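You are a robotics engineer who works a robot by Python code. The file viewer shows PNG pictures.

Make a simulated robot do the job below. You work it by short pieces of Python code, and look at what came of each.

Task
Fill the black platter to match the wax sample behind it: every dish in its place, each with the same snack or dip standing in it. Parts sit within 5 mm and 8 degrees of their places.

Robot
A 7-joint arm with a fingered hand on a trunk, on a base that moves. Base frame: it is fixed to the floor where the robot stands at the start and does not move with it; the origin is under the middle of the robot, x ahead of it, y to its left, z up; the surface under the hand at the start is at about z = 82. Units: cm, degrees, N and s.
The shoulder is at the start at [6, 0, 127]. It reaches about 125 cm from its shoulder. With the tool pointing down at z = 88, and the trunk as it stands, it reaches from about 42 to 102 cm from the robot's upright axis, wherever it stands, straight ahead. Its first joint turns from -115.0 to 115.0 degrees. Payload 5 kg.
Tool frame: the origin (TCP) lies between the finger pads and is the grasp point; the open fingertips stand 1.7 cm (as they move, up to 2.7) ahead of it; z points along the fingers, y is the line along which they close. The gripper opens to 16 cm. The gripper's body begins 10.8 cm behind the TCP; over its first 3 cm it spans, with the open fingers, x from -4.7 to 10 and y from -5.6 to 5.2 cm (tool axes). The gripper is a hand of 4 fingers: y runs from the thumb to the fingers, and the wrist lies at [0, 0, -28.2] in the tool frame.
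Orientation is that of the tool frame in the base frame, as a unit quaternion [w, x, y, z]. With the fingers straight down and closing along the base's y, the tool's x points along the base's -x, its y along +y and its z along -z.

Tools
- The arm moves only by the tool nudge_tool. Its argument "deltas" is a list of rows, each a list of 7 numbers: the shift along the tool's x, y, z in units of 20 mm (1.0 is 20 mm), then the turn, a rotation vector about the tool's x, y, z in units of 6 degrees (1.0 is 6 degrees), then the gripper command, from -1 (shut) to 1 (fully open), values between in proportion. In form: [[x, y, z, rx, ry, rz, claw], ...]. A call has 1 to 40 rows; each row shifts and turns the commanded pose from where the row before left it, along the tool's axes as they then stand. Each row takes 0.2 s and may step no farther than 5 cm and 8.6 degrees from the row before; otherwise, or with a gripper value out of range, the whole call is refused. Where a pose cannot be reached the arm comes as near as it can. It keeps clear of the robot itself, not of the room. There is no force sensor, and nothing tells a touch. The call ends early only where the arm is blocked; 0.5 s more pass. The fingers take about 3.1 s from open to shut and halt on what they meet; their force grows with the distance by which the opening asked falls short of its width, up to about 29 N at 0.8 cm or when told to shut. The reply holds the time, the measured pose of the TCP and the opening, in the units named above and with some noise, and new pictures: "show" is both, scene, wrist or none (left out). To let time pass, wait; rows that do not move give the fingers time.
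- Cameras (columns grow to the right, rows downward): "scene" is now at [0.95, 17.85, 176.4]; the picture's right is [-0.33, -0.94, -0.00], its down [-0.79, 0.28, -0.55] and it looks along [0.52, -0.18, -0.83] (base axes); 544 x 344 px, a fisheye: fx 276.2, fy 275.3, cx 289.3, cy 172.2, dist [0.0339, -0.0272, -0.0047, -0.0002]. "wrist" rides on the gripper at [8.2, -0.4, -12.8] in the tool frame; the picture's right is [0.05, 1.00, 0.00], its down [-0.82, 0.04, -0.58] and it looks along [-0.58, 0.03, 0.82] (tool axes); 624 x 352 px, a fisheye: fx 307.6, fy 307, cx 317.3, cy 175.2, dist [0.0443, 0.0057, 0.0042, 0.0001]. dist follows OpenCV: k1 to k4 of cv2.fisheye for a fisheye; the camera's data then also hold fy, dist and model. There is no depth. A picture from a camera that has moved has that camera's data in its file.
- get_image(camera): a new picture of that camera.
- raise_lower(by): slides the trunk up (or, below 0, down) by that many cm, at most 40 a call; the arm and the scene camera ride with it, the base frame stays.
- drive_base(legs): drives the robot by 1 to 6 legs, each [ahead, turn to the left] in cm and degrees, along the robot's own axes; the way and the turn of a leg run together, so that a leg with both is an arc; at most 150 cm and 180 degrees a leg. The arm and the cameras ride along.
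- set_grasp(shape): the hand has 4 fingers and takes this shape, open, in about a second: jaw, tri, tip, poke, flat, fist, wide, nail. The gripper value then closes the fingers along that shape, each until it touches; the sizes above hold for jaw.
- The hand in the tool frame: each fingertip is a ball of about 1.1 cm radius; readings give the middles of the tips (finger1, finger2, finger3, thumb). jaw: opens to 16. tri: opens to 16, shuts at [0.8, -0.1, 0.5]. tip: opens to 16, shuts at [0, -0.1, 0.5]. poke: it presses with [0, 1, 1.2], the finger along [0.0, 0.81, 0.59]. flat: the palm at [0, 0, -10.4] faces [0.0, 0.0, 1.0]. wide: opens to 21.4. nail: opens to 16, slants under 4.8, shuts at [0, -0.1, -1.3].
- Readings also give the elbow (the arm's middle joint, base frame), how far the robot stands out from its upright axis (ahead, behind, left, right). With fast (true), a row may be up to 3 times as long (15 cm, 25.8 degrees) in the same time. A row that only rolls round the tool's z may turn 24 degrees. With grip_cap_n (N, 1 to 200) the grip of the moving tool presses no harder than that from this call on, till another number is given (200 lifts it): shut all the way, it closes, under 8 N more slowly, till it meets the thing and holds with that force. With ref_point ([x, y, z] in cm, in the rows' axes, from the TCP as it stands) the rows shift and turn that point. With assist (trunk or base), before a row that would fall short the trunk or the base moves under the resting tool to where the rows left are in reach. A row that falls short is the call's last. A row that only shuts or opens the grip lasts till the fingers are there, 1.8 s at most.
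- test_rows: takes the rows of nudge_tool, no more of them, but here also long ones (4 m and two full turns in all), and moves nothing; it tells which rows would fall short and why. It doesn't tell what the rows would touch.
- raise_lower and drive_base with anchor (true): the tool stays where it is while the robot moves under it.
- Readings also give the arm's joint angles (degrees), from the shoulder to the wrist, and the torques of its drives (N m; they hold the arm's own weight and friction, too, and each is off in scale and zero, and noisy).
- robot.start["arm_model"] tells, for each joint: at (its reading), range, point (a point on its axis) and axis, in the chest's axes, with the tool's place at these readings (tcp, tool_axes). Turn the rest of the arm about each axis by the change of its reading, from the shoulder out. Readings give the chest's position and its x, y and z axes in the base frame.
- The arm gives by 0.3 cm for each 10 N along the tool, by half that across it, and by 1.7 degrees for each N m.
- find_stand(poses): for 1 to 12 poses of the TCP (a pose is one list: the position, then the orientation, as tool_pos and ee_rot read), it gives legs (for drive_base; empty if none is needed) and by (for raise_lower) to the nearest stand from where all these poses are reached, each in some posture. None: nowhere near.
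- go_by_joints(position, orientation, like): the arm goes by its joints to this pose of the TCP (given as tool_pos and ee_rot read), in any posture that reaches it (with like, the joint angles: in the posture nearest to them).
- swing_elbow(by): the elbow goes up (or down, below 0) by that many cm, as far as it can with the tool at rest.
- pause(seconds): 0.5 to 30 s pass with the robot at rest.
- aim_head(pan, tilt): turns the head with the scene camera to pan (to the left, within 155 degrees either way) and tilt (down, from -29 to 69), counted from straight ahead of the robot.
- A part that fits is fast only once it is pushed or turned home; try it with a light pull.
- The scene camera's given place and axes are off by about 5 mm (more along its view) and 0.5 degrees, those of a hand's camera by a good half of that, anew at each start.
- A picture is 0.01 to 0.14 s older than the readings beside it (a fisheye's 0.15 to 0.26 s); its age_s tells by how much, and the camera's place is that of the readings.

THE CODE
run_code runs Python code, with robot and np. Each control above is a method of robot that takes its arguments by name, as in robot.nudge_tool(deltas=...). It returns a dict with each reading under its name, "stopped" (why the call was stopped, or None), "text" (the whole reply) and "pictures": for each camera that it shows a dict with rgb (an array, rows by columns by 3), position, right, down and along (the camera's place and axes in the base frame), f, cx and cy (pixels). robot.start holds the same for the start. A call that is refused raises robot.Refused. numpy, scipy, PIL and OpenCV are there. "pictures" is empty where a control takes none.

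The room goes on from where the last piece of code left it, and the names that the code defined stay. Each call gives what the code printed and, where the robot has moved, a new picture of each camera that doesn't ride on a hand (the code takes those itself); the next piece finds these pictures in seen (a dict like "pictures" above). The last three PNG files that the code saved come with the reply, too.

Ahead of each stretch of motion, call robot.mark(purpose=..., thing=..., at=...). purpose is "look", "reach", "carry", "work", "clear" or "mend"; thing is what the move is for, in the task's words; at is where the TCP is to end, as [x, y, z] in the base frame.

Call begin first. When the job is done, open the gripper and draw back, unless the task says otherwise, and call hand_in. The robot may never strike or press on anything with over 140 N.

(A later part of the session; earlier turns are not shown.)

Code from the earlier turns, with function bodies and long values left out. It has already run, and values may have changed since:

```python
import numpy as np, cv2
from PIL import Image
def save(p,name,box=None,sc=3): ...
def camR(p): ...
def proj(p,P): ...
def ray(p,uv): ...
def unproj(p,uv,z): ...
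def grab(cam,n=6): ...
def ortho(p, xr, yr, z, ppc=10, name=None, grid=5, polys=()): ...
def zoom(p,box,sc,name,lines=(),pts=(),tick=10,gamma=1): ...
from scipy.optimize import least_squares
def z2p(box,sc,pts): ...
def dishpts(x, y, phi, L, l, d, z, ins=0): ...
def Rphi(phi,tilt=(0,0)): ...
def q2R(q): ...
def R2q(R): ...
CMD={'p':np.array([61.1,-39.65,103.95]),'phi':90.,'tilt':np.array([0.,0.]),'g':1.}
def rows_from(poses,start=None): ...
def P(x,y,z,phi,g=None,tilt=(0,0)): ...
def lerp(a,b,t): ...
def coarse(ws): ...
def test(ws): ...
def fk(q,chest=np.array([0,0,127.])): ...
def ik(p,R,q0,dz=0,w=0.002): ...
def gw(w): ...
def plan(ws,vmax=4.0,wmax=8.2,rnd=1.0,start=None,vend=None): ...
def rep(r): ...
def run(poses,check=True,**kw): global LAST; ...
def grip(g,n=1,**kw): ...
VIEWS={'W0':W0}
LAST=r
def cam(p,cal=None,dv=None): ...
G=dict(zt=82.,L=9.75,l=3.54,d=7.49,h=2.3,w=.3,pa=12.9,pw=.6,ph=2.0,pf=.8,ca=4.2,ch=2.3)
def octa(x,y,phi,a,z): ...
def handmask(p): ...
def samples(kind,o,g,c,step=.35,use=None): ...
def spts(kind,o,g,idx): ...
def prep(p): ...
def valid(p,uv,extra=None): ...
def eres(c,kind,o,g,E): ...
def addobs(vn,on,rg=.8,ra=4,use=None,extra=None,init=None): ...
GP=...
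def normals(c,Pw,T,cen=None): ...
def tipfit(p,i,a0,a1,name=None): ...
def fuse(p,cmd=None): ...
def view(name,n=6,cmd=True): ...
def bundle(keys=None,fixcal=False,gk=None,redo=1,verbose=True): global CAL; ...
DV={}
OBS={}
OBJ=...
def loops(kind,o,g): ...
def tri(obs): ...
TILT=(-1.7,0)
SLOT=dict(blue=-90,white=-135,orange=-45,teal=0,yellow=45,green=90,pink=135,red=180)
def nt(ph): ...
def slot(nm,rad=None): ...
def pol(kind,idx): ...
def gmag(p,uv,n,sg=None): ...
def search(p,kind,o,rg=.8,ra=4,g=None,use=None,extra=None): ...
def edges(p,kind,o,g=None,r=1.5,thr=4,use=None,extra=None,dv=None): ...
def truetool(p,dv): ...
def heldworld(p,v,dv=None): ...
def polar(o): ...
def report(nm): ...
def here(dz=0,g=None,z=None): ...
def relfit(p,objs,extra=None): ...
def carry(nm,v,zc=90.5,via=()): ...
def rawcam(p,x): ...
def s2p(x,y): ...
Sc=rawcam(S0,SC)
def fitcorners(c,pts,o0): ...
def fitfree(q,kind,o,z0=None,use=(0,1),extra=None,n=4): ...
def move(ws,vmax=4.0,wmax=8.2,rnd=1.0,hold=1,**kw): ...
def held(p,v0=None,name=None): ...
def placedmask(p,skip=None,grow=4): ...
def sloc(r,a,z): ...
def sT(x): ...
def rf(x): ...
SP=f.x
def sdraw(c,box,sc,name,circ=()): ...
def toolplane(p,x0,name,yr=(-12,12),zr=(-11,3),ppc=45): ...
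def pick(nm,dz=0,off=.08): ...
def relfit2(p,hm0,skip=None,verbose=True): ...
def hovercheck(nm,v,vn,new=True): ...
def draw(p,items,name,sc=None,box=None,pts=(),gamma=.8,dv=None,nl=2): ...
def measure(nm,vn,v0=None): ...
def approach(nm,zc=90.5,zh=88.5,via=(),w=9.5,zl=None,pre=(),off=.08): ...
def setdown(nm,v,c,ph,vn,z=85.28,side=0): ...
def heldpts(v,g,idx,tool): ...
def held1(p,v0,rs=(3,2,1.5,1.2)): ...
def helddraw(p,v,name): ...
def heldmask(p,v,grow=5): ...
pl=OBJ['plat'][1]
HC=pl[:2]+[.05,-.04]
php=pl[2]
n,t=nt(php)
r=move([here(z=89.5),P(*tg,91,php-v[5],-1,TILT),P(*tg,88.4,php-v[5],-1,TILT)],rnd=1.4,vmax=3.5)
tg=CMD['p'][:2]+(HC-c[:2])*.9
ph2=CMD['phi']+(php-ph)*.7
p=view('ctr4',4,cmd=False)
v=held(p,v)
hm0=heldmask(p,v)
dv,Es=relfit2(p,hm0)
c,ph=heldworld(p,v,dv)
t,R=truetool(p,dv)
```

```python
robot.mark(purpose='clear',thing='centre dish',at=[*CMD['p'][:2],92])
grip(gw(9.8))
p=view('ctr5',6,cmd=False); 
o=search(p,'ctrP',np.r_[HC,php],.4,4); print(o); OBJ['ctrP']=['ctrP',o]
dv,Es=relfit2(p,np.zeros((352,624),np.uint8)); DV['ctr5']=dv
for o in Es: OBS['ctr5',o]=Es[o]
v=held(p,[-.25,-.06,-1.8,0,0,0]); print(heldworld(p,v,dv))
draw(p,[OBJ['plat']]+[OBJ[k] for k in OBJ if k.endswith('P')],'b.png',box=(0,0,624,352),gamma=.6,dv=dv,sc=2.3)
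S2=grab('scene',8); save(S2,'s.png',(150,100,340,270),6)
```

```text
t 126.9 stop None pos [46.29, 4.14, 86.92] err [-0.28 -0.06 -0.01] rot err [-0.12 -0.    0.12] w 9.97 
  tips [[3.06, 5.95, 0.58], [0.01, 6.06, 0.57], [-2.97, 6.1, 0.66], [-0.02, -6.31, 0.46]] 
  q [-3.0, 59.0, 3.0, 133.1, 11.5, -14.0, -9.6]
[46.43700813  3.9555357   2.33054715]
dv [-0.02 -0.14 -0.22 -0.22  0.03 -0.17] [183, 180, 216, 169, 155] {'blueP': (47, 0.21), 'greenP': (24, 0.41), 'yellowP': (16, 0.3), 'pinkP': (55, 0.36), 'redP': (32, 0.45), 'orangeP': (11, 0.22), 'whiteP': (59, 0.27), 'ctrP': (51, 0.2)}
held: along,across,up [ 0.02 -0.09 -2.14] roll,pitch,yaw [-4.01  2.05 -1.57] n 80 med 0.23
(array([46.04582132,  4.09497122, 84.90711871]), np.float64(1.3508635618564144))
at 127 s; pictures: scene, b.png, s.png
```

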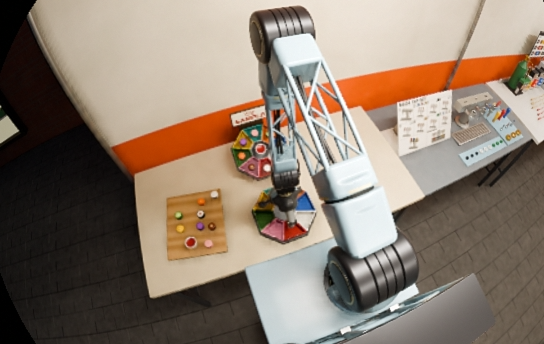

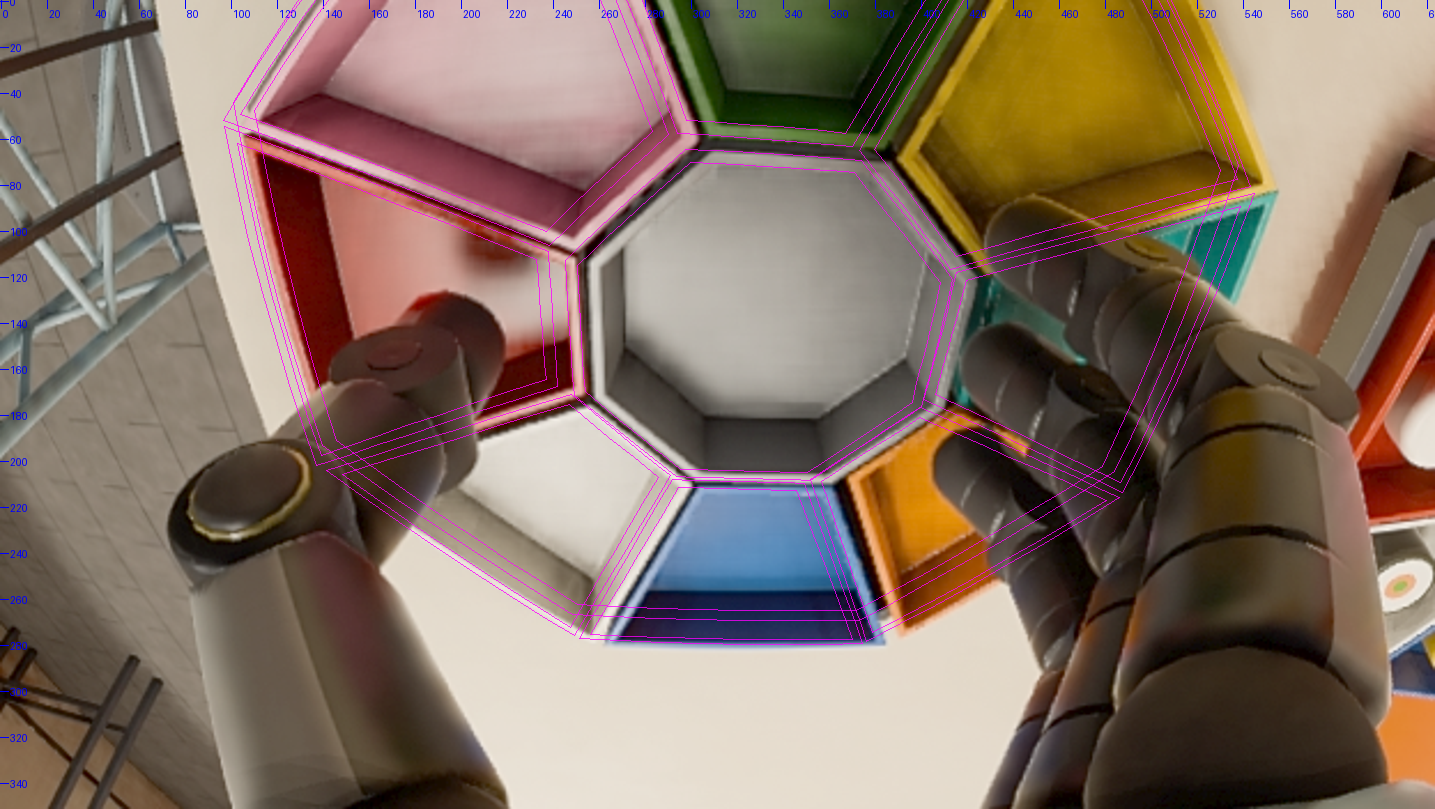

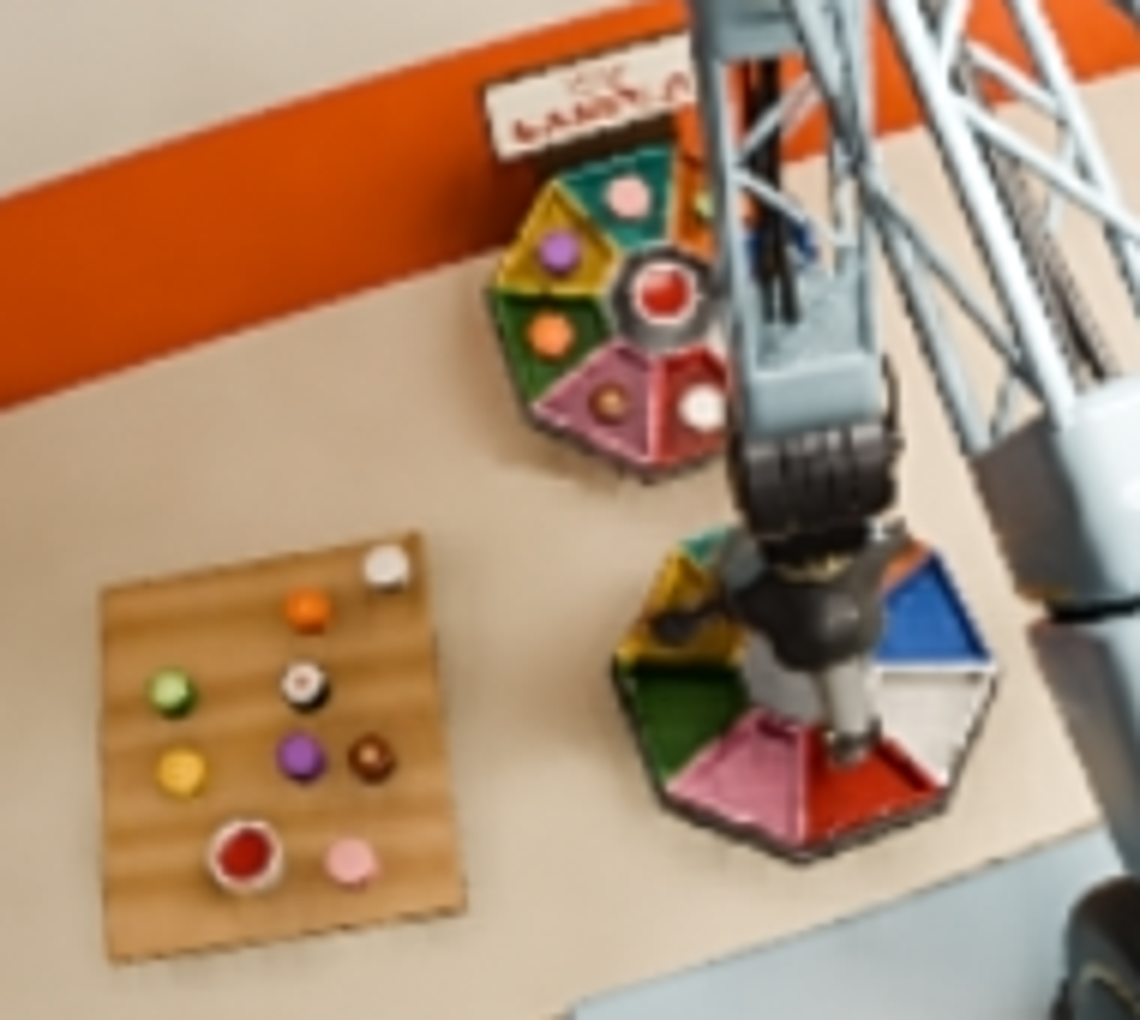

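```python
OLD={k:OBJ[k][1].copy() for k in OBJ}
for k in list(OBS):
    if k[1].endswith('P') or k[1]=='plat': del OBS[k]
p=VIEWS['ctr5']; DV['ctr5']=np.zeros(6)
OBJ['ctrP'][1]=np.r_[HC,php]
for k in OBJ:
    if k.endswith('P') or k=='plat': OBJ[k][1][:2]+=[1.1,-.05]
for k in OBJ:
    if k.endswith('P'):
        o=search(p,OBJ[k][0],OBJ[k][1],.4,3,use=(0,1)); E=edges(p,OBJ[k][0],o,use=(0,1)); f=least_squares(lambda x:eres(cam(p),OBJ[k][0],x,G,E),o,loss='cauchy',f_scale=.4)
        OBJ[k][1]=f.x; print(k,f.x.round(2),(f.x-OLD[k]).round(2),len(f.fun))
draw(p,[OBJ['plat']]+[OBJ[k] for k in OBJ if k.endswith('P')],'b.png',box=(80,0,624,300),gamma=.6,sc=2.7)
q=VIEWS['ctr4']; print(np.abs(p['rgb'][:,570:].astype(int)-q['rgb'][:,570:]).mean())
save(p,'a.png',(80,0,570,300),3)
print(LAST['text'])
```

```text
blueP [ 47.68  -4.44 -87.18] [ 1.05 -0.07  0.66] 105
greenP [46.84 12.45 92.12] [ 0.89 -0.01  0.77] 49
tealP [55.63  4.63  0.52] [ 0.96  0.2  -1.05] 24
yellowP [53.   10.17 47.98] [ 1.09 -0.03  0.78] 75
pinkP [ 40.94   9.73 137.24] [ 0.86 -0.12  0.41] 80
redP [ 38.78   4.18 182.53] [0.93 0.32 0.75] 94
orangeP [ 53.69  -1.38 -42.08] [1.26 0.25 1.08] 61
whiteP [  41.61   -2.27 -132.6 ] [ 0.9  -0.25  1.09] 103
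ctrP [47.25  3.96  2.12] [ 0.82  0.01 -0.21] 138
16.502139450056116
time_s: 126.9
tool_pos: [46.29, 4.14, 86.92]
ee_rot: [0.011, 0.689, 0.725, 0.01]
gripper_width: 9.97
shape: jaw
fingertips: [[3.06, 5.95, 0.58], [0.01, 6.06, 0.57], [-2.97, 6.1, 0.66], [-0.02, -6.31, 0.46]]
joint angles: [-3.0, 59.0, 3.0, 133.1, 11.5, -14.0, -9.6]
joint torques: [-4.47, -30.43, -1.3, 1.69, 0.34, -1.95, 0.38]
elbow: [50.82, 2.56, 161.24]
joints allow a turn about the tool's z of: [270.0, -270.0]
trunk travel left (down, up): [-74.5, 24.5]
robot x, y, heading: [-0.17, -0.04, -0.2]
stands out: [58.4, 31.0, 35.0, 35.0]
chest position: [0.07, -0.06, 138.94]
chest axes: [[1.0, 0.0, 0.0002], [0.0, 1.0, 0.0], [-0.0002, 0.0, 1.0]]
head pan, tilt: [-19.4, 56.5]
at 127 s; pictures: b.png, a.png
```

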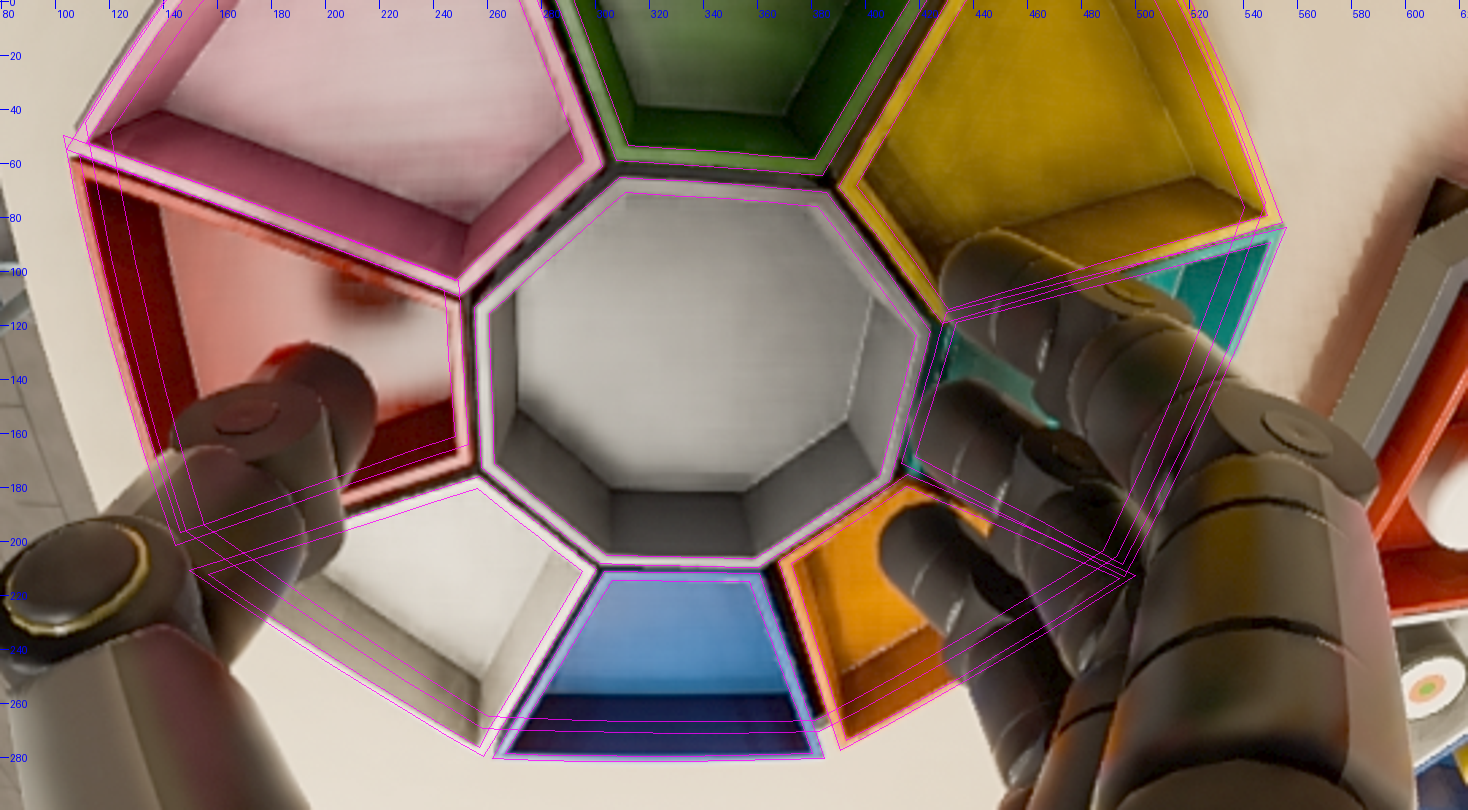

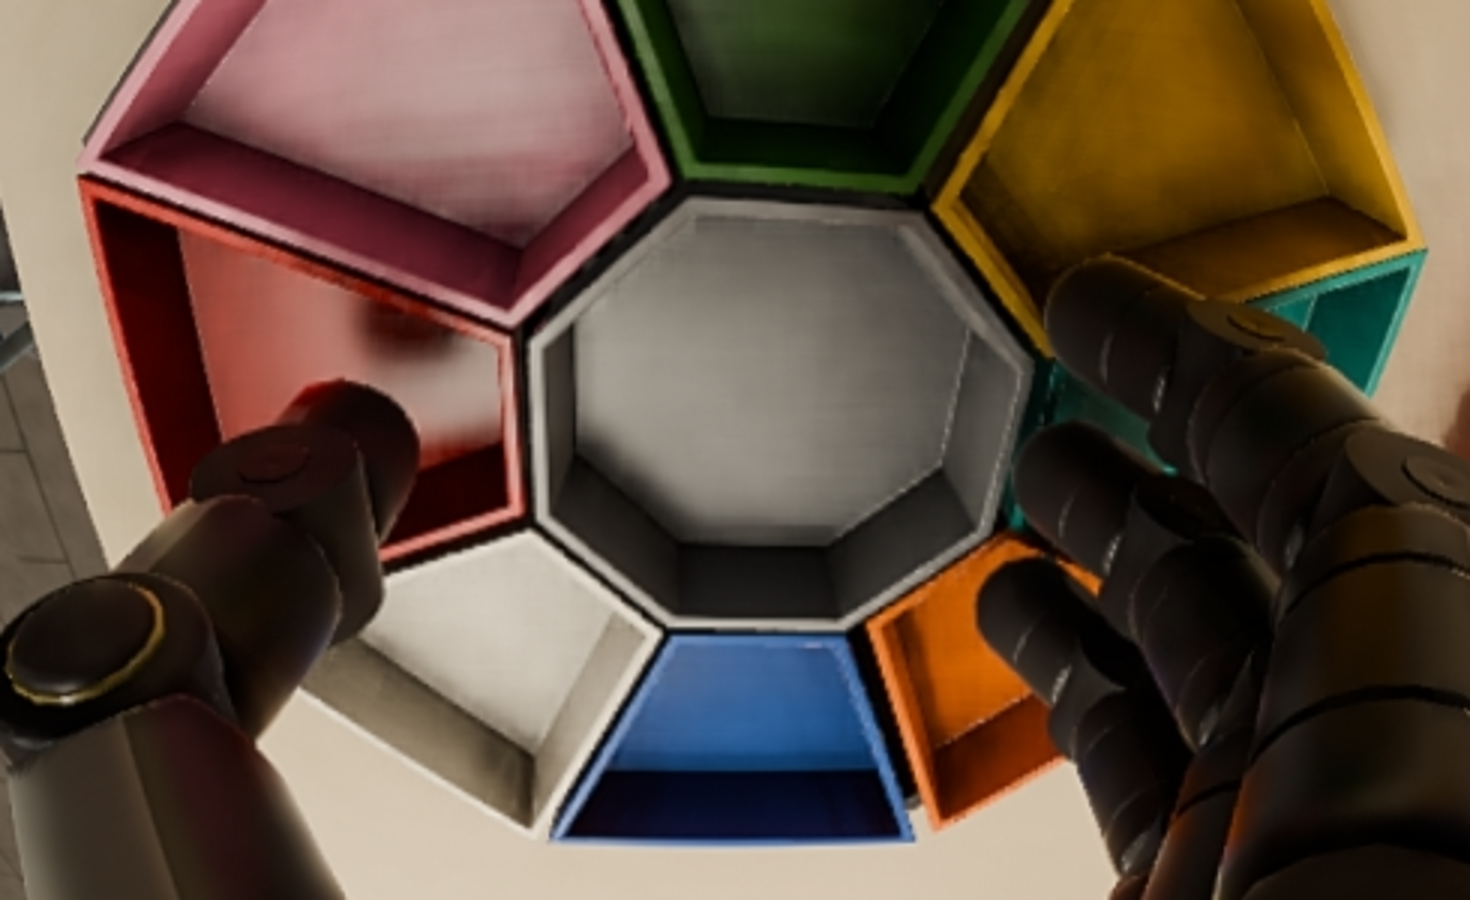

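```python
def sampleortho(c,z,name=None,ppc=30,xr=(-13,13),yr=(-13,13)):
    R,t=sT(SP); xs=xr[1]-(np.arange(int((xr[1]-xr[0])*ppc))+.5)/ppc; ys=yr[1]-(np.arange(int((yr[1]-yr[0])*ppc))+.5)/ppc
    X,Y=np.meshgrid(xs,ys,indexing='ij'); uv=proj(c,np.stack([X,Y,np.full_like(X,z)],-1)@R.T+t).astype(np.float32)
    return cv2.remap(c['rgb'],uv[...,0],uv[...,1],cv2.INTER_CUBIC)
def cv(vn): return cam(VIEWS[vn],None,DV.get(vn))
ims=[zoom(VIEWS[vn],box,sc,None,gamma=.7) for vn,box,sc in(('orange0',(554,10,624,110),5),('yellow3',(360,290,440,352),5),('pink3',(10,250,130,352),4),('ctr3',(564,130,624,290),4))]
I=Image.new('RGB',(1500,660)); x=0
for im in ims: I.paste(im,(x,0)); x+=im.width+5
I.save('a.png')
ims=[zoom(VIEWS[vn],box,sc,None,gamma=.8) for vn,box,sc in(('pink0',(524,0,624,210),4),('white3',(0,240,100,340),6),('pink3',(240,300,430,352),4))]
I=Image.new('RGB',(1200,850)); I.paste(ims[0],(0,0)); I.paste(ims[1],(410,0)); I.paste(ims[2],(410,610)); I.save('b.png')
```

```text
at 127 s; pictures: a.png, b.png
```

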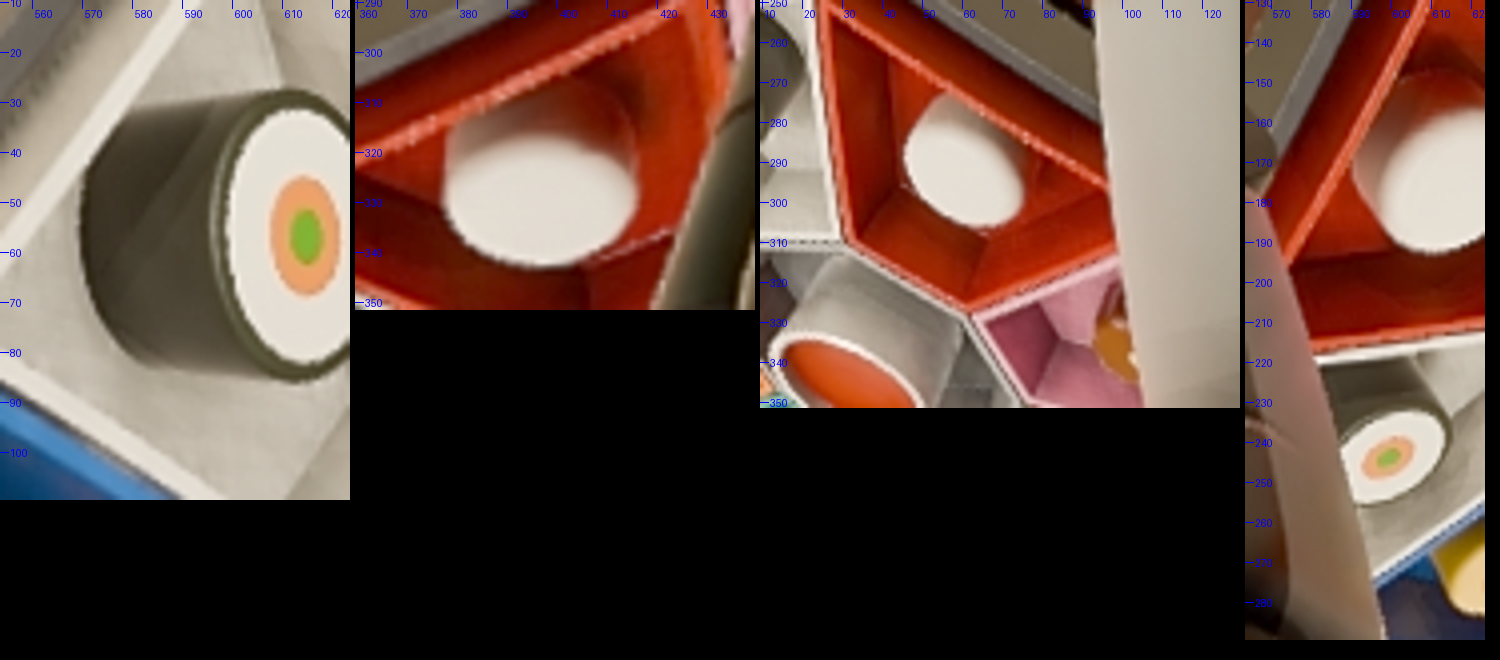

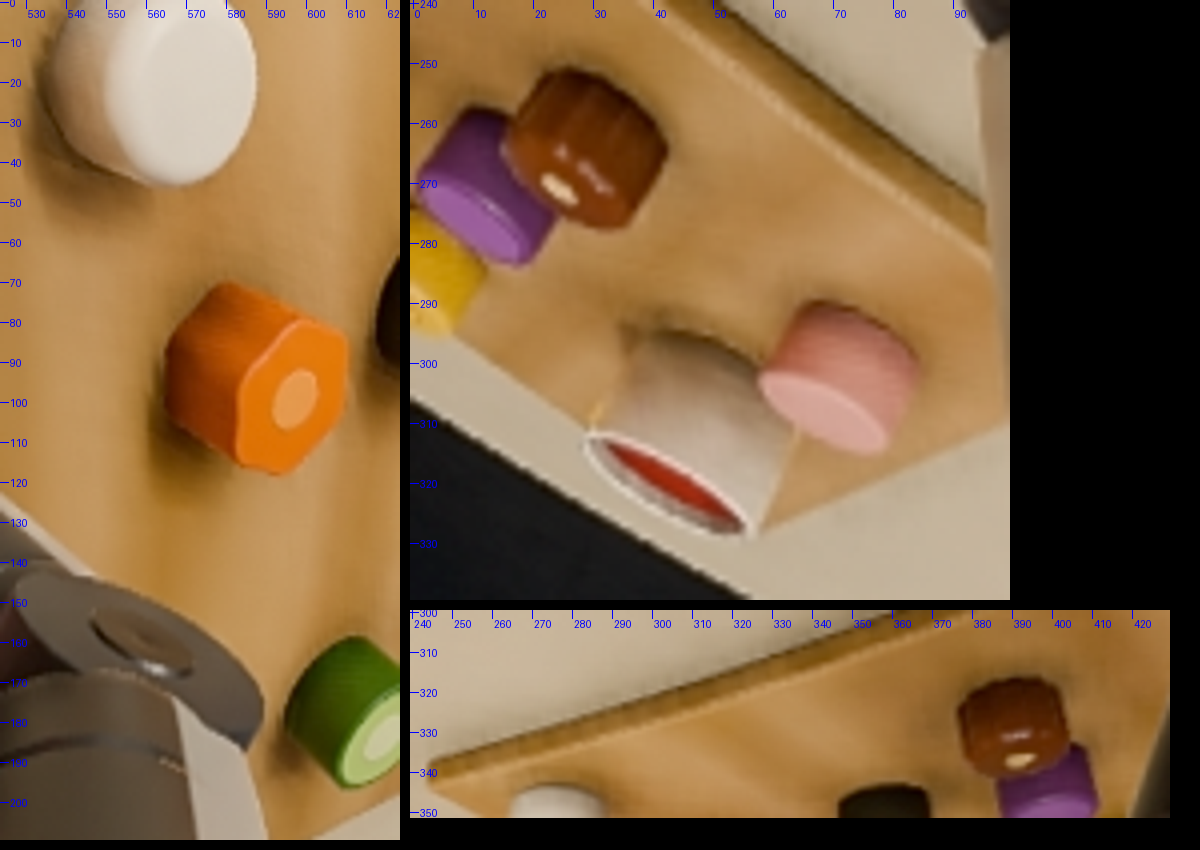

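```python
R,t=sT(SP)
def insample(X): q=R.T@(X-t); return q.round(2),np.hypot(*q[:2]).round(2),np.degrees(np.arctan2(q[1],q[0])).round(1)
def onplane(c,uv,z):
    d=ray(c,np.array(uv,float)); n=R[:,2]; s=(z-n@(c['position']-t))/(n@d); return c['position']+s*d
X,e=tri([(cv('orange0'),(614.6,56.7)),(cv('ctr3'),(599.3,243.8)),(Sc,(277.0,140.7))]); print('sushi',insample(X),e)
X,e=tri([(cv('orange0'),(614.6,56.7)),(cv('ctr3'),(599.3,243.8))]); print('sushi',insample(X),e)
X,e=tri([(cv('yellow3'),(396.7,330)),(cv('pink3'),(60,293)),(cv('W0'),(614,158.5))]); print('marsh',insample(X),e)
X,e=tri([(cv('pink3'),(31,344.5)),(cv('W0'),(606.5,219)),(Sc,(257.6,130.0))]); print('dip',insample(X),e)
for nm,uv in dict(teal=(251.5,114),orange=(267.3,115),blue=(278.2,126.2),white=(277,140.6),red=(265,151),pink=(247.7,150),green=(237.3,138.2),yellow=(239,123.3)).items(): print(nm,insample(onplane(Sc,uv,3.7)))
sdraw(cv('orange0'),(554,10,624,110),8,'a.png',[(*(8.9*nt(-135)[0]),z,1.6) for z in(1.1,3.6)])
sdraw(cv('pink3'),(10,250,130,352),8,'b.png',[(*(8.9*nt(180)[0]),z,1.6) for z in(1.1,3.6)]+[(0,0,5.3,2.5),(0,0,1.1,2.3)])
```

```text
sushi (array([-6.2 , -6.32,  3.17]), np.float64(8.85), np.float64(-134.4)) [array([-0.1,  2.5]), array([2.2, 0.4]), array([0.4, 0.6])]
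sushi (array([-6.37, -6.34,  3.15]), np.float64(8.99), np.float64(-135.1)) [array([-0.6, -0.8]), array([0.6, 0.1])]
marsh (array([-9.1 , -0.03,  2.85]), np.float64(9.1), np.float64(-179.8)) [array([-0.7, -0.3]), array([0.3, 0.1]), array([0.1, 0.3])]
dip (array([0.35, 0.04, 4.18]), np.float64(0.35), np.float64(6.6)) [array([0.8, 2.8]), array([-1.2,  1.6]), array([0.5, 0.9])]
teal (array([9.07, 0.24, 3.7 ]), np.float64(9.07), np.float64(1.5))
orange (array([ 6.56, -6.09,  3.7 ]), np.float64(8.95), np.float64(-42.9))
blue (array([ 0.09, -8.82,  3.7 ]), np.float64(8.82), np.float64(-89.4))
white (array([-6.03, -6.15,  3.7 ]), np.float64(8.62), np.float64(-134.4))
red (array([-8.89,  0.06,  3.7 ]), np.float64(8.89), np.float64(179.6))
pink (array([-6.28,  6.65,  3.7 ]), np.float64(9.15), np.float64(133.4))
green (array([0.06, 9.21, 3.7 ]), np.float64(9.21), np.float64(89.6))
yellow (array([6.43, 6.6 , 3.7 ]), np.float64(9.21), np.float64(45.7))
at 127 s; pictures: a.png, b.png
```

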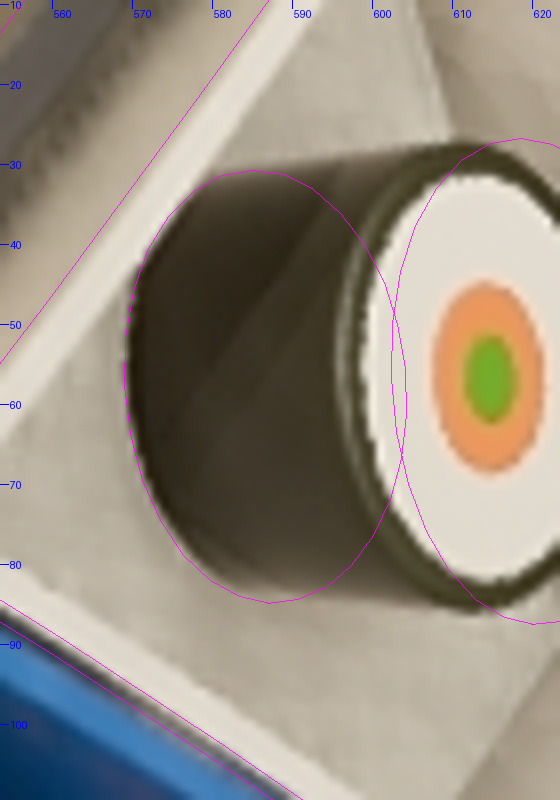

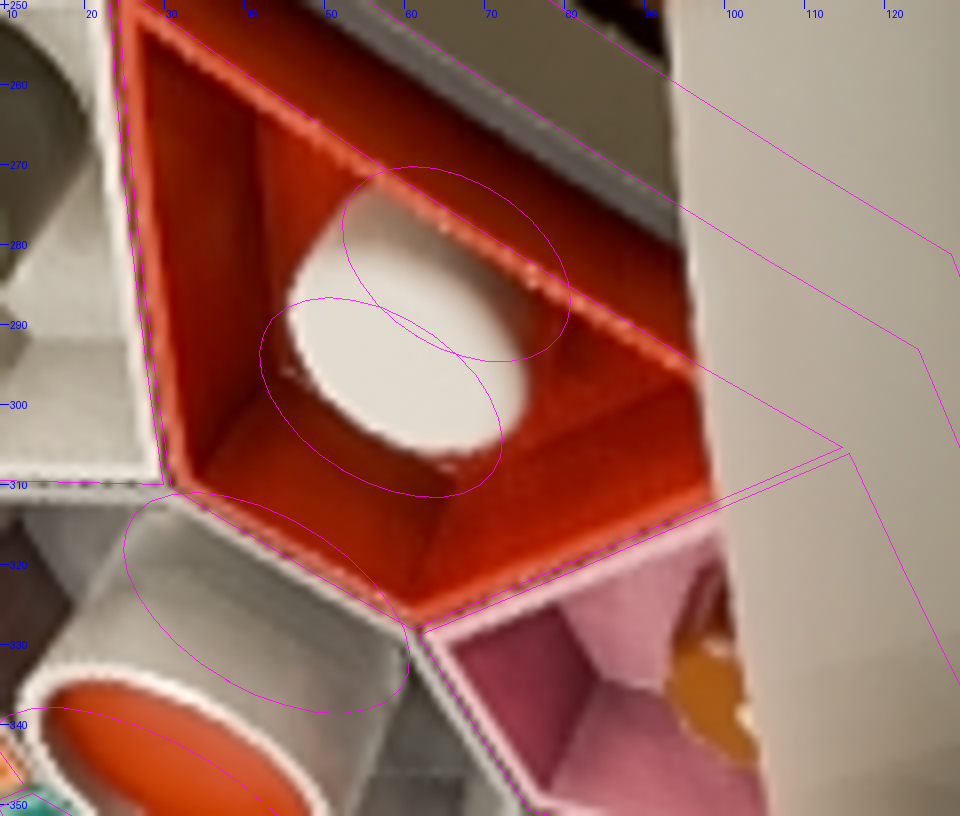

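```python
SN0=dict(marsh=(387,549),carrot=(315,588),cuc=(191,661),sushi=(311,654),cheese=(200,733),purple=(306,718),choc=(371,719),pinks=(350,814),dip=(253,806))
SN={k:unproj(Sc,np.array(s2p(*v)),85.2 if k!='dip' else 86.8)[:2] for k,v in SN0.items()}
print({k:v.round(1).tolist() for k,v in SN.items()})
for nm,obs_ in dict(carrot=[(cv('pink0'),(597.2,99)),(Sc,s2p(315,588))],cuc=[(cv('pink0'),(619,182)),(Sc,s2p(191,661))],choc=[(cv('white3'),(24.3,270.8)),(cv('pink3'),(392,337)),(Sc,s2p(371,717))],pinks=[(cv('white3'),(68.5,308)),(Sc,s2p(350,814))],dip=[(cv('white3'),(42.5,320.3)),(Sc,s2p(253,806))],purple=[(cv('white3'),(9.7,276)),(Sc,s2p(306,718))],marsh=[(cv('pink0'),(570,20)),(Sc,s2p(387,549))]).items():
    X,e=tri(obs_); print(nm,X.round(2),e)
# board corner
X,e=tri([(cv('pink3'),(244,341.5)),(cv('yellow3'),(597,136)),(Sc,s2p(420,521))]); print(X,e)
zoom(VIEWS['yellow3'],(560,0,624,170),5,'a.png')
```

```text
{'marsh': [65.1, 30.9], 'carrot': [63.4, 37.4], 'cuc': [60.0, 48.7], 'sushi': [57.5, 38.7], 'cheese': [53.4, 48.7], 'purple': [52.0, 40.0], 'choc': [50.4, 35.0], 'pinks': [43.2, 38.0], 'dip': [45.3, 44.9]}
carrot [63.23 37.3  85.32] [array([0.1, 1.3]), array([0.2, 0.1])]
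cuc [59.82 48.5  85.24] [array([-0.2,  2.1]), array([0.4, 0.2])]
choc [50.39 34.94 85.17] [array([-0.5,  0. ]), array([-0.7,  0.5]), array([0.1, 0.4])]
pinks [43.23 38.05 85.03] [array([-0.5, -0. ]), array([0.1, 0.2])]
dip [45.28 44.93 86.43] [array([-1., -0.]), array([0.2, 0.3])]
purple [52.02 39.99 85.08] [array([-0.6, -0. ]), array([0.1, 0.2])]
marsh [64.93 30.76 85.31] [array([0.5, 2.5]), array([0.4, 0. ])]
[68.8009793  28.18744155 81.85477957] [array([-0.2, -2.1]), array([4. , 5.4]), array([-0. ,  0.9])]
at 127 s; pictures: a.png
```

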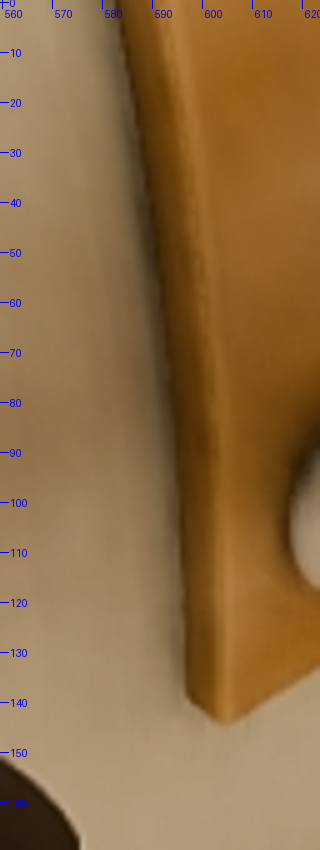

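```python
robot.mark(purpose='reach',thing='pink snack',at=[43.2,38,85.5])
r=move([here(z=90),P(46.5,12,95,CMD['phi']+8,None,(0,0))],rnd=1.4,hold=0)
r=robot.set_grasp(shape='nail'); LAST=r; CMD['g']=1.; print(r['text'])
p=view('top1',8,cmd=False); save(p,'a.png',None,2.3)
```

```text
t 128.6 stop None pos [46.5, 12.02, 94.98] err [ 0.    0.02 -0.02] rot err [-0.32 -0.03  0.08] w 10.06 
  tips [[3.06, 5.95, 0.58], [-0.03, 5.96, 0.6], [-3.03, 5.99, 0.63], [0.07, -6.17, 0.42]] 
  q [-16.3, 47.8, 0.4, 134.6, 14.7, -2.4, -9.0]
time_s: 129.5
tool_pos: [46.54, 12.02, 94.97]
ee_rot: [0.002, 0.637, 0.771, -0.002]
gripper_width: 15.91
shape: nail
fingertips: [[3.03, 12.21, -1.28], [-0.05, 8.99, 0.6], [-2.95, 12.14, -1.09], [0.01, -8.98, 0.52]]
joint angles: [-16.2, 47.8, 0.5, 134.5, 14.7, -2.3, -9.0]
joint torques: [-3.85, -28.0, -2.33, 3.24, 0.55, -0.12, 0.31]
elbow: [44.14, 11.09, 169.33]
trunk travel left (down, up): [-74.5, 24.5]
robot x, y, heading: [-0.16, -0.04, -0.2]
stands out: [60.6, 31.0, 35.0, 35.0]
chest position: [0.11, -0.05, 138.94]
chest axes: [[1.0, 0.0001, -0.0001], [-0.0001, 1.0, -0.0002], [0.0001, 0.0002, 1.0]]
head pan, tilt: [-19.4, 56.5]
at 130 s; pictures: scene, a.png
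```

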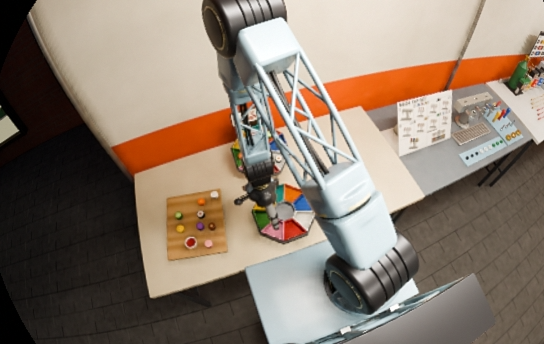

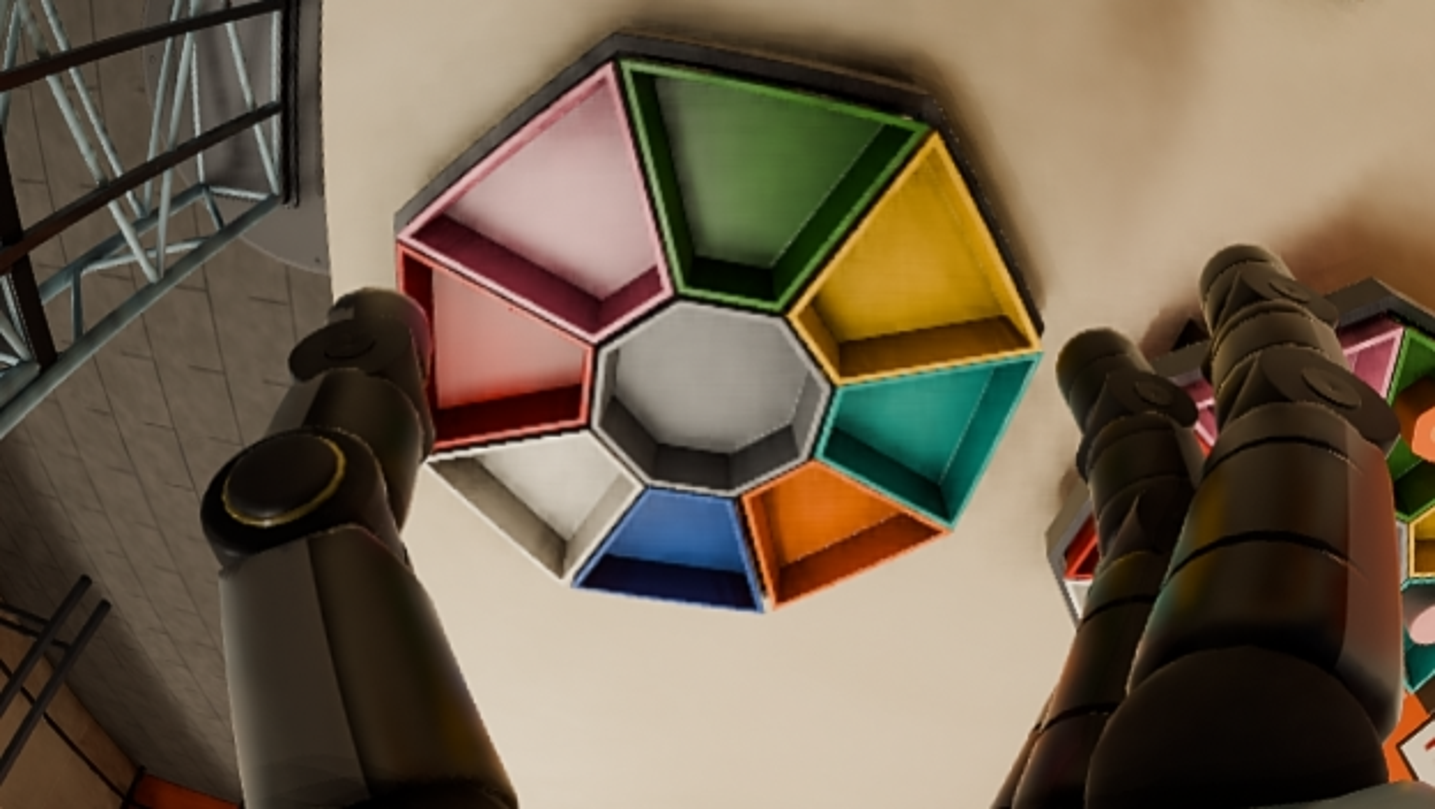

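```python
def fitobj(p,k,rg=.4,ra=3,use=(0,1),extra=None,dv=None):
    kind,o0=OBJ[k]; best=None
    cands=[search(p,kind,o0,rg,ra,use=use,extra=extra),o0]
    for o in cands:
        for r in(2,1.3):
            E=edges(p,kind,o,r=r,use=use,extra=extra,dv=dv,thr=3)
            if len(E['idx'])<10: break
            f=least_squares(lambda x:eres(cam(p,None,dv),kind,x,G,E),o,loss='cauchy',f_scale=.4); o=f.x
        else:
            sc=(E['wt']*(abs(f.fun/E['wt'])<.7)).sum()
            if best is None or sc>best[0]: best=(sc,o,E)
    return best
p=VIEWS['top1']; prep(p)
for k in OBJ:
    if k.endswith('P'):
        sc,o,E=fitobj(p,k); print(k,o.round(2),(o-OBJ[k][1]).round(2),len(E['idx'])); OBJ[k][1]=o; OBS['top1',k]=dict(E,use=(0,1),extra=None)
m=placedmask(p,grow=1); sc,o,E=fitobj(p,'plat',use=(0,2),extra=m); print(o,len(E['idx'])); OBJ['plat'][1]=o; OBS['top1','plat']=dict(E,use=(0,2),extra=m)
def allrep():
    for nm in SLOT: report(nm)
    print('ctr',(OBJ['ctrP'][1]-OBJ['plat'][1]).round(2),'plat',OBJ['plat'][1].round(2),'mean of wedges',np.mean([OBJ[k+'P'][1][:2] for k in SLOT],0).round(2))
allrep()
draw(p,[OBJ['plat']],'b.png',box=(160,0,470,280),gamma=.5,sc=4,pts=E['uv'],nl=3)
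draw(p,[OBJ[k] for k in OBJ if k.endswith('P')],'a.png',box=(160,0,470,280),gamma=.6,sc=4)
```

```text
blueP [ 47.75  -4.54 -87.04] [ 0.07 -0.11  0.14] 100
greenP [46.88 12.43 92.18] [ 0.04 -0.03  0.06] 157
tealP [55.78  4.5   2.92] [ 0.16 -0.14  2.4 ] 108
yellowP [53.04 10.17 48.  ] [ 0.04 -0.    0.02] 147
pinkP [ 41.03   9.71 137.54] [ 0.1  -0.02  0.3 ] 132
redP [ 39.41   3.94 182.58] [ 0.63 -0.25  0.06] 117
orangeP [ 53.74  -1.5  -42.12] [ 0.05 -0.12 -0.04] 109
whiteP [  41.66   -2.34 -132.62] [ 0.04 -0.07 -0.02] 132
ctrP [47.32  3.95  2.47] [ 0.06 -0.02  0.35] 148
[47.18502592  4.17950499  2.75243939] 92
blue radius 8.74 side 0.15 turn 0.2
white radius 8.54 side 0.29 turn -0.4
orange radius 8.67 side 0.21 turn 0.1
teal radius 8.60 side -0.10 turn 0.2
yellow radius 8.37 side -0.30 turn 0.2
green radius 8.25 side -0.09 turn -0.6
pink radius 8.27 side 0.04 turn -0.2
red radius 7.78 side -0.13 turn -0.2
ctr [ 0.13 -0.23 -0.28] plat [47.19  4.18  2.75] mean of wedges [47.41  4.05]
at 130 s; pictures: b.png, a.png
```

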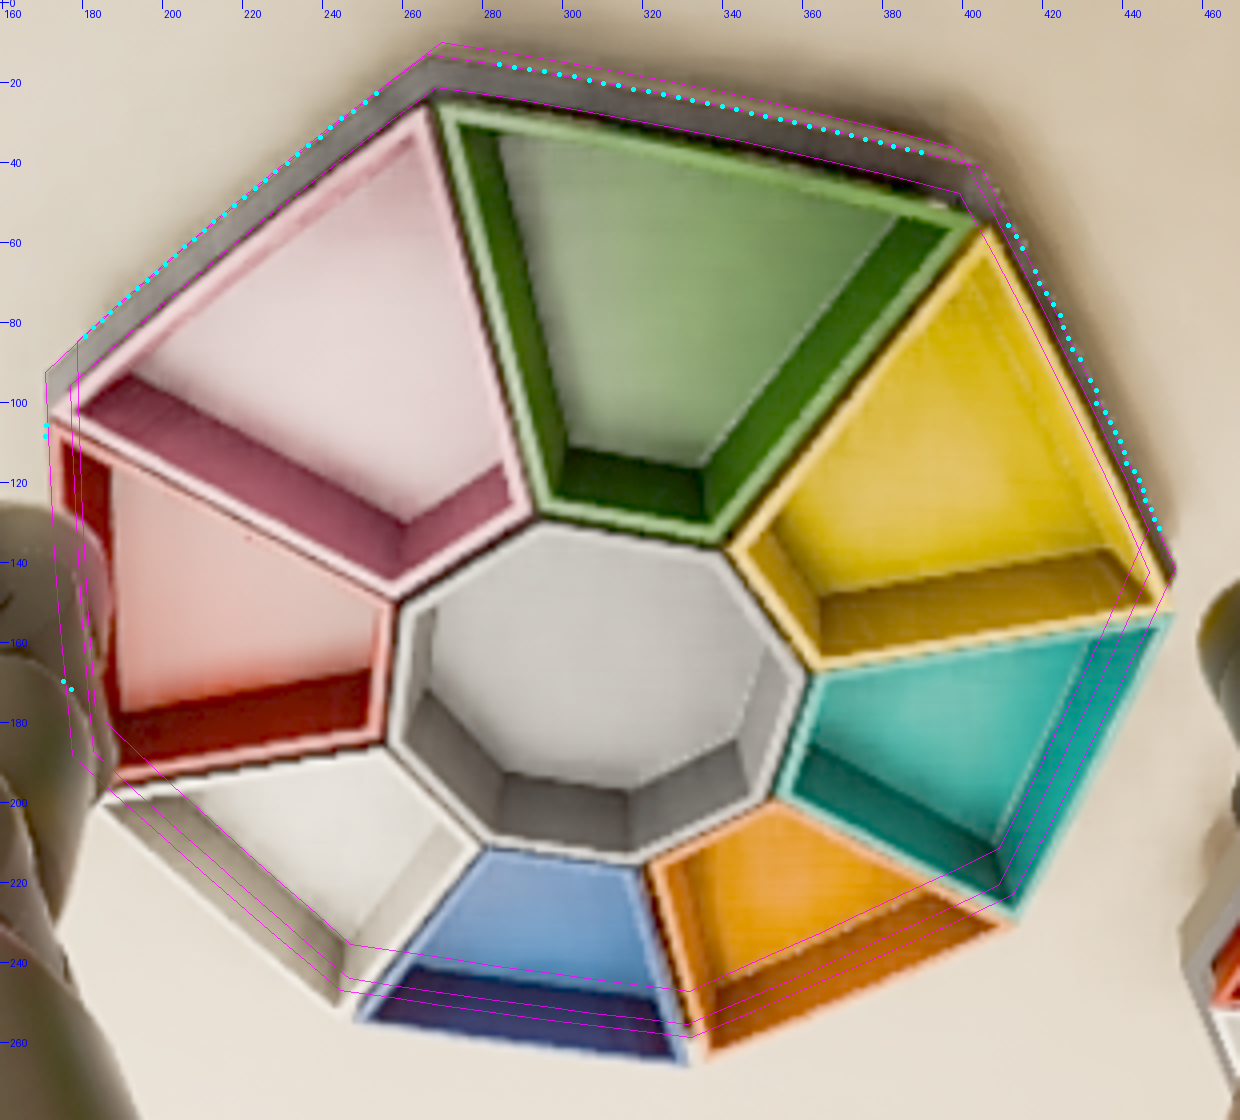

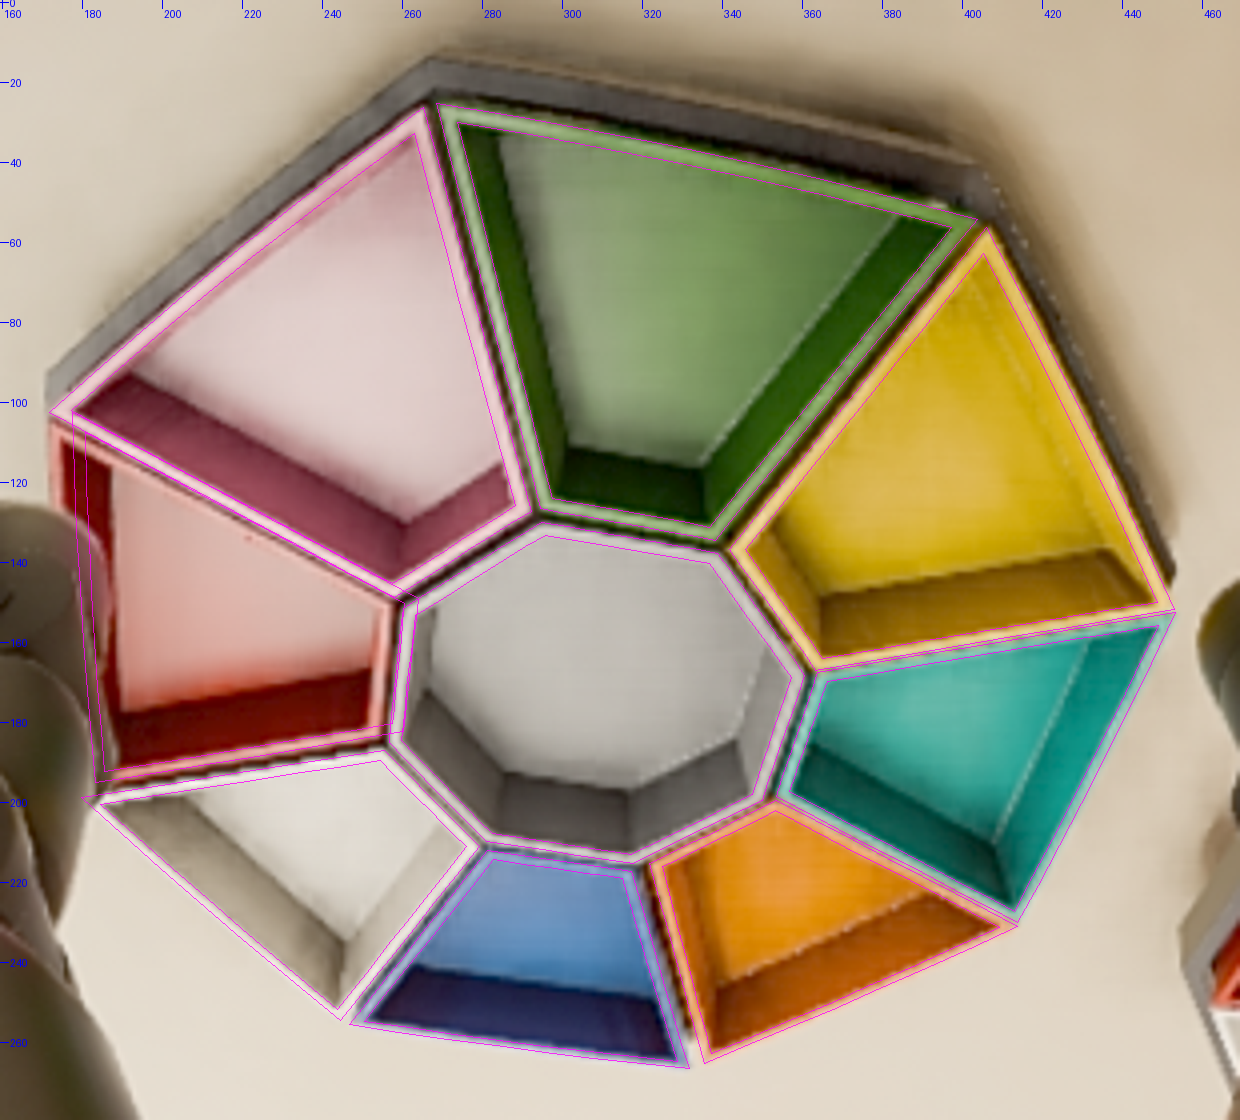

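```python
OBJ['redP'][1]=np.array([38.85,3.75,182.6]); sc,o,E=fitobj(p,'redP',rg=.14,ra=1); print(o); OBJ['redP'][1]=o; OBS['top1','redP']=dict(E,use=(0,1),extra=None)
q=VIEWS['ctr5']
dv,Es=relfit2(q,np.zeros((352,624),np.uint8)); DV['ctr5']=dv
for o in Es: OBS['ctr5',o]=Es[o]
OBS['top1','plat']['use']=(0,1)
def bundleP(redo=2,gk=('pf',)):
    bundle([k for k in OBS if k[1].endswith('P') or k[1]=='plat'],fixcal=True,gk=list(gk),redo=redo,verbose=False); print({k:round(G[k],2) for k in gk}); allrep()
GP['pf']=(.82,.04)
bundleP(); print(DV['top1'].round(2),DV['ctr5'].round(2))
draw(p,[OBJ['plat']]+[OBJ[k] for k in OBJ if k.endswith('P')],'a.png',box=(160,0,470,280),gamma=.6,sc=4,dv=DV['top1'])
```

```text
[ 38.94843797   3.71403722 182.83882137]
dv [-0.25  0.17  0.05  0.01 -0.05  0.05] [636, 636, 605, 620, 635] {'blueP': (112, 0.39), 'greenP': (49, 0.17), 'tealP': (24, 0.58), 'yellowP': (70, 0.36), 'pinkP': (83, 0.11), 'redP': (90, 0.41), 'orangeP': (71, 0.5), 'whiteP': (94, 0.41), 'ctrP': (134, 0.22)}
{'pf': np.float64(0.88)}
blue radius 8.62 side 0.12 turn -0.0
white radius 8.46 side 0.22 turn -0.4
orange radius 8.60 side 0.27 turn -0.1
teal radius 8.58 side -0.05 turn -0.1
yellow radius 8.37 side -0.30 turn 0.1
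green radius 8.28 side -0.11 turn -0.7
pink radius 8.30 side -0.00 turn -0.4
red radius 8.30 side 0.03 turn -0.3
ctr [ 0.13 -0.19 -0.62] plat [47.16  4.19  2.84] mean of wedges [47.31  4.09]
[ 0.05  0.01  0.02 -0.02 -0.02  0.06] [-0.07  0.05  0.03  0.02 -0.04  0.03]
at 130 s; pictures: a.png
```

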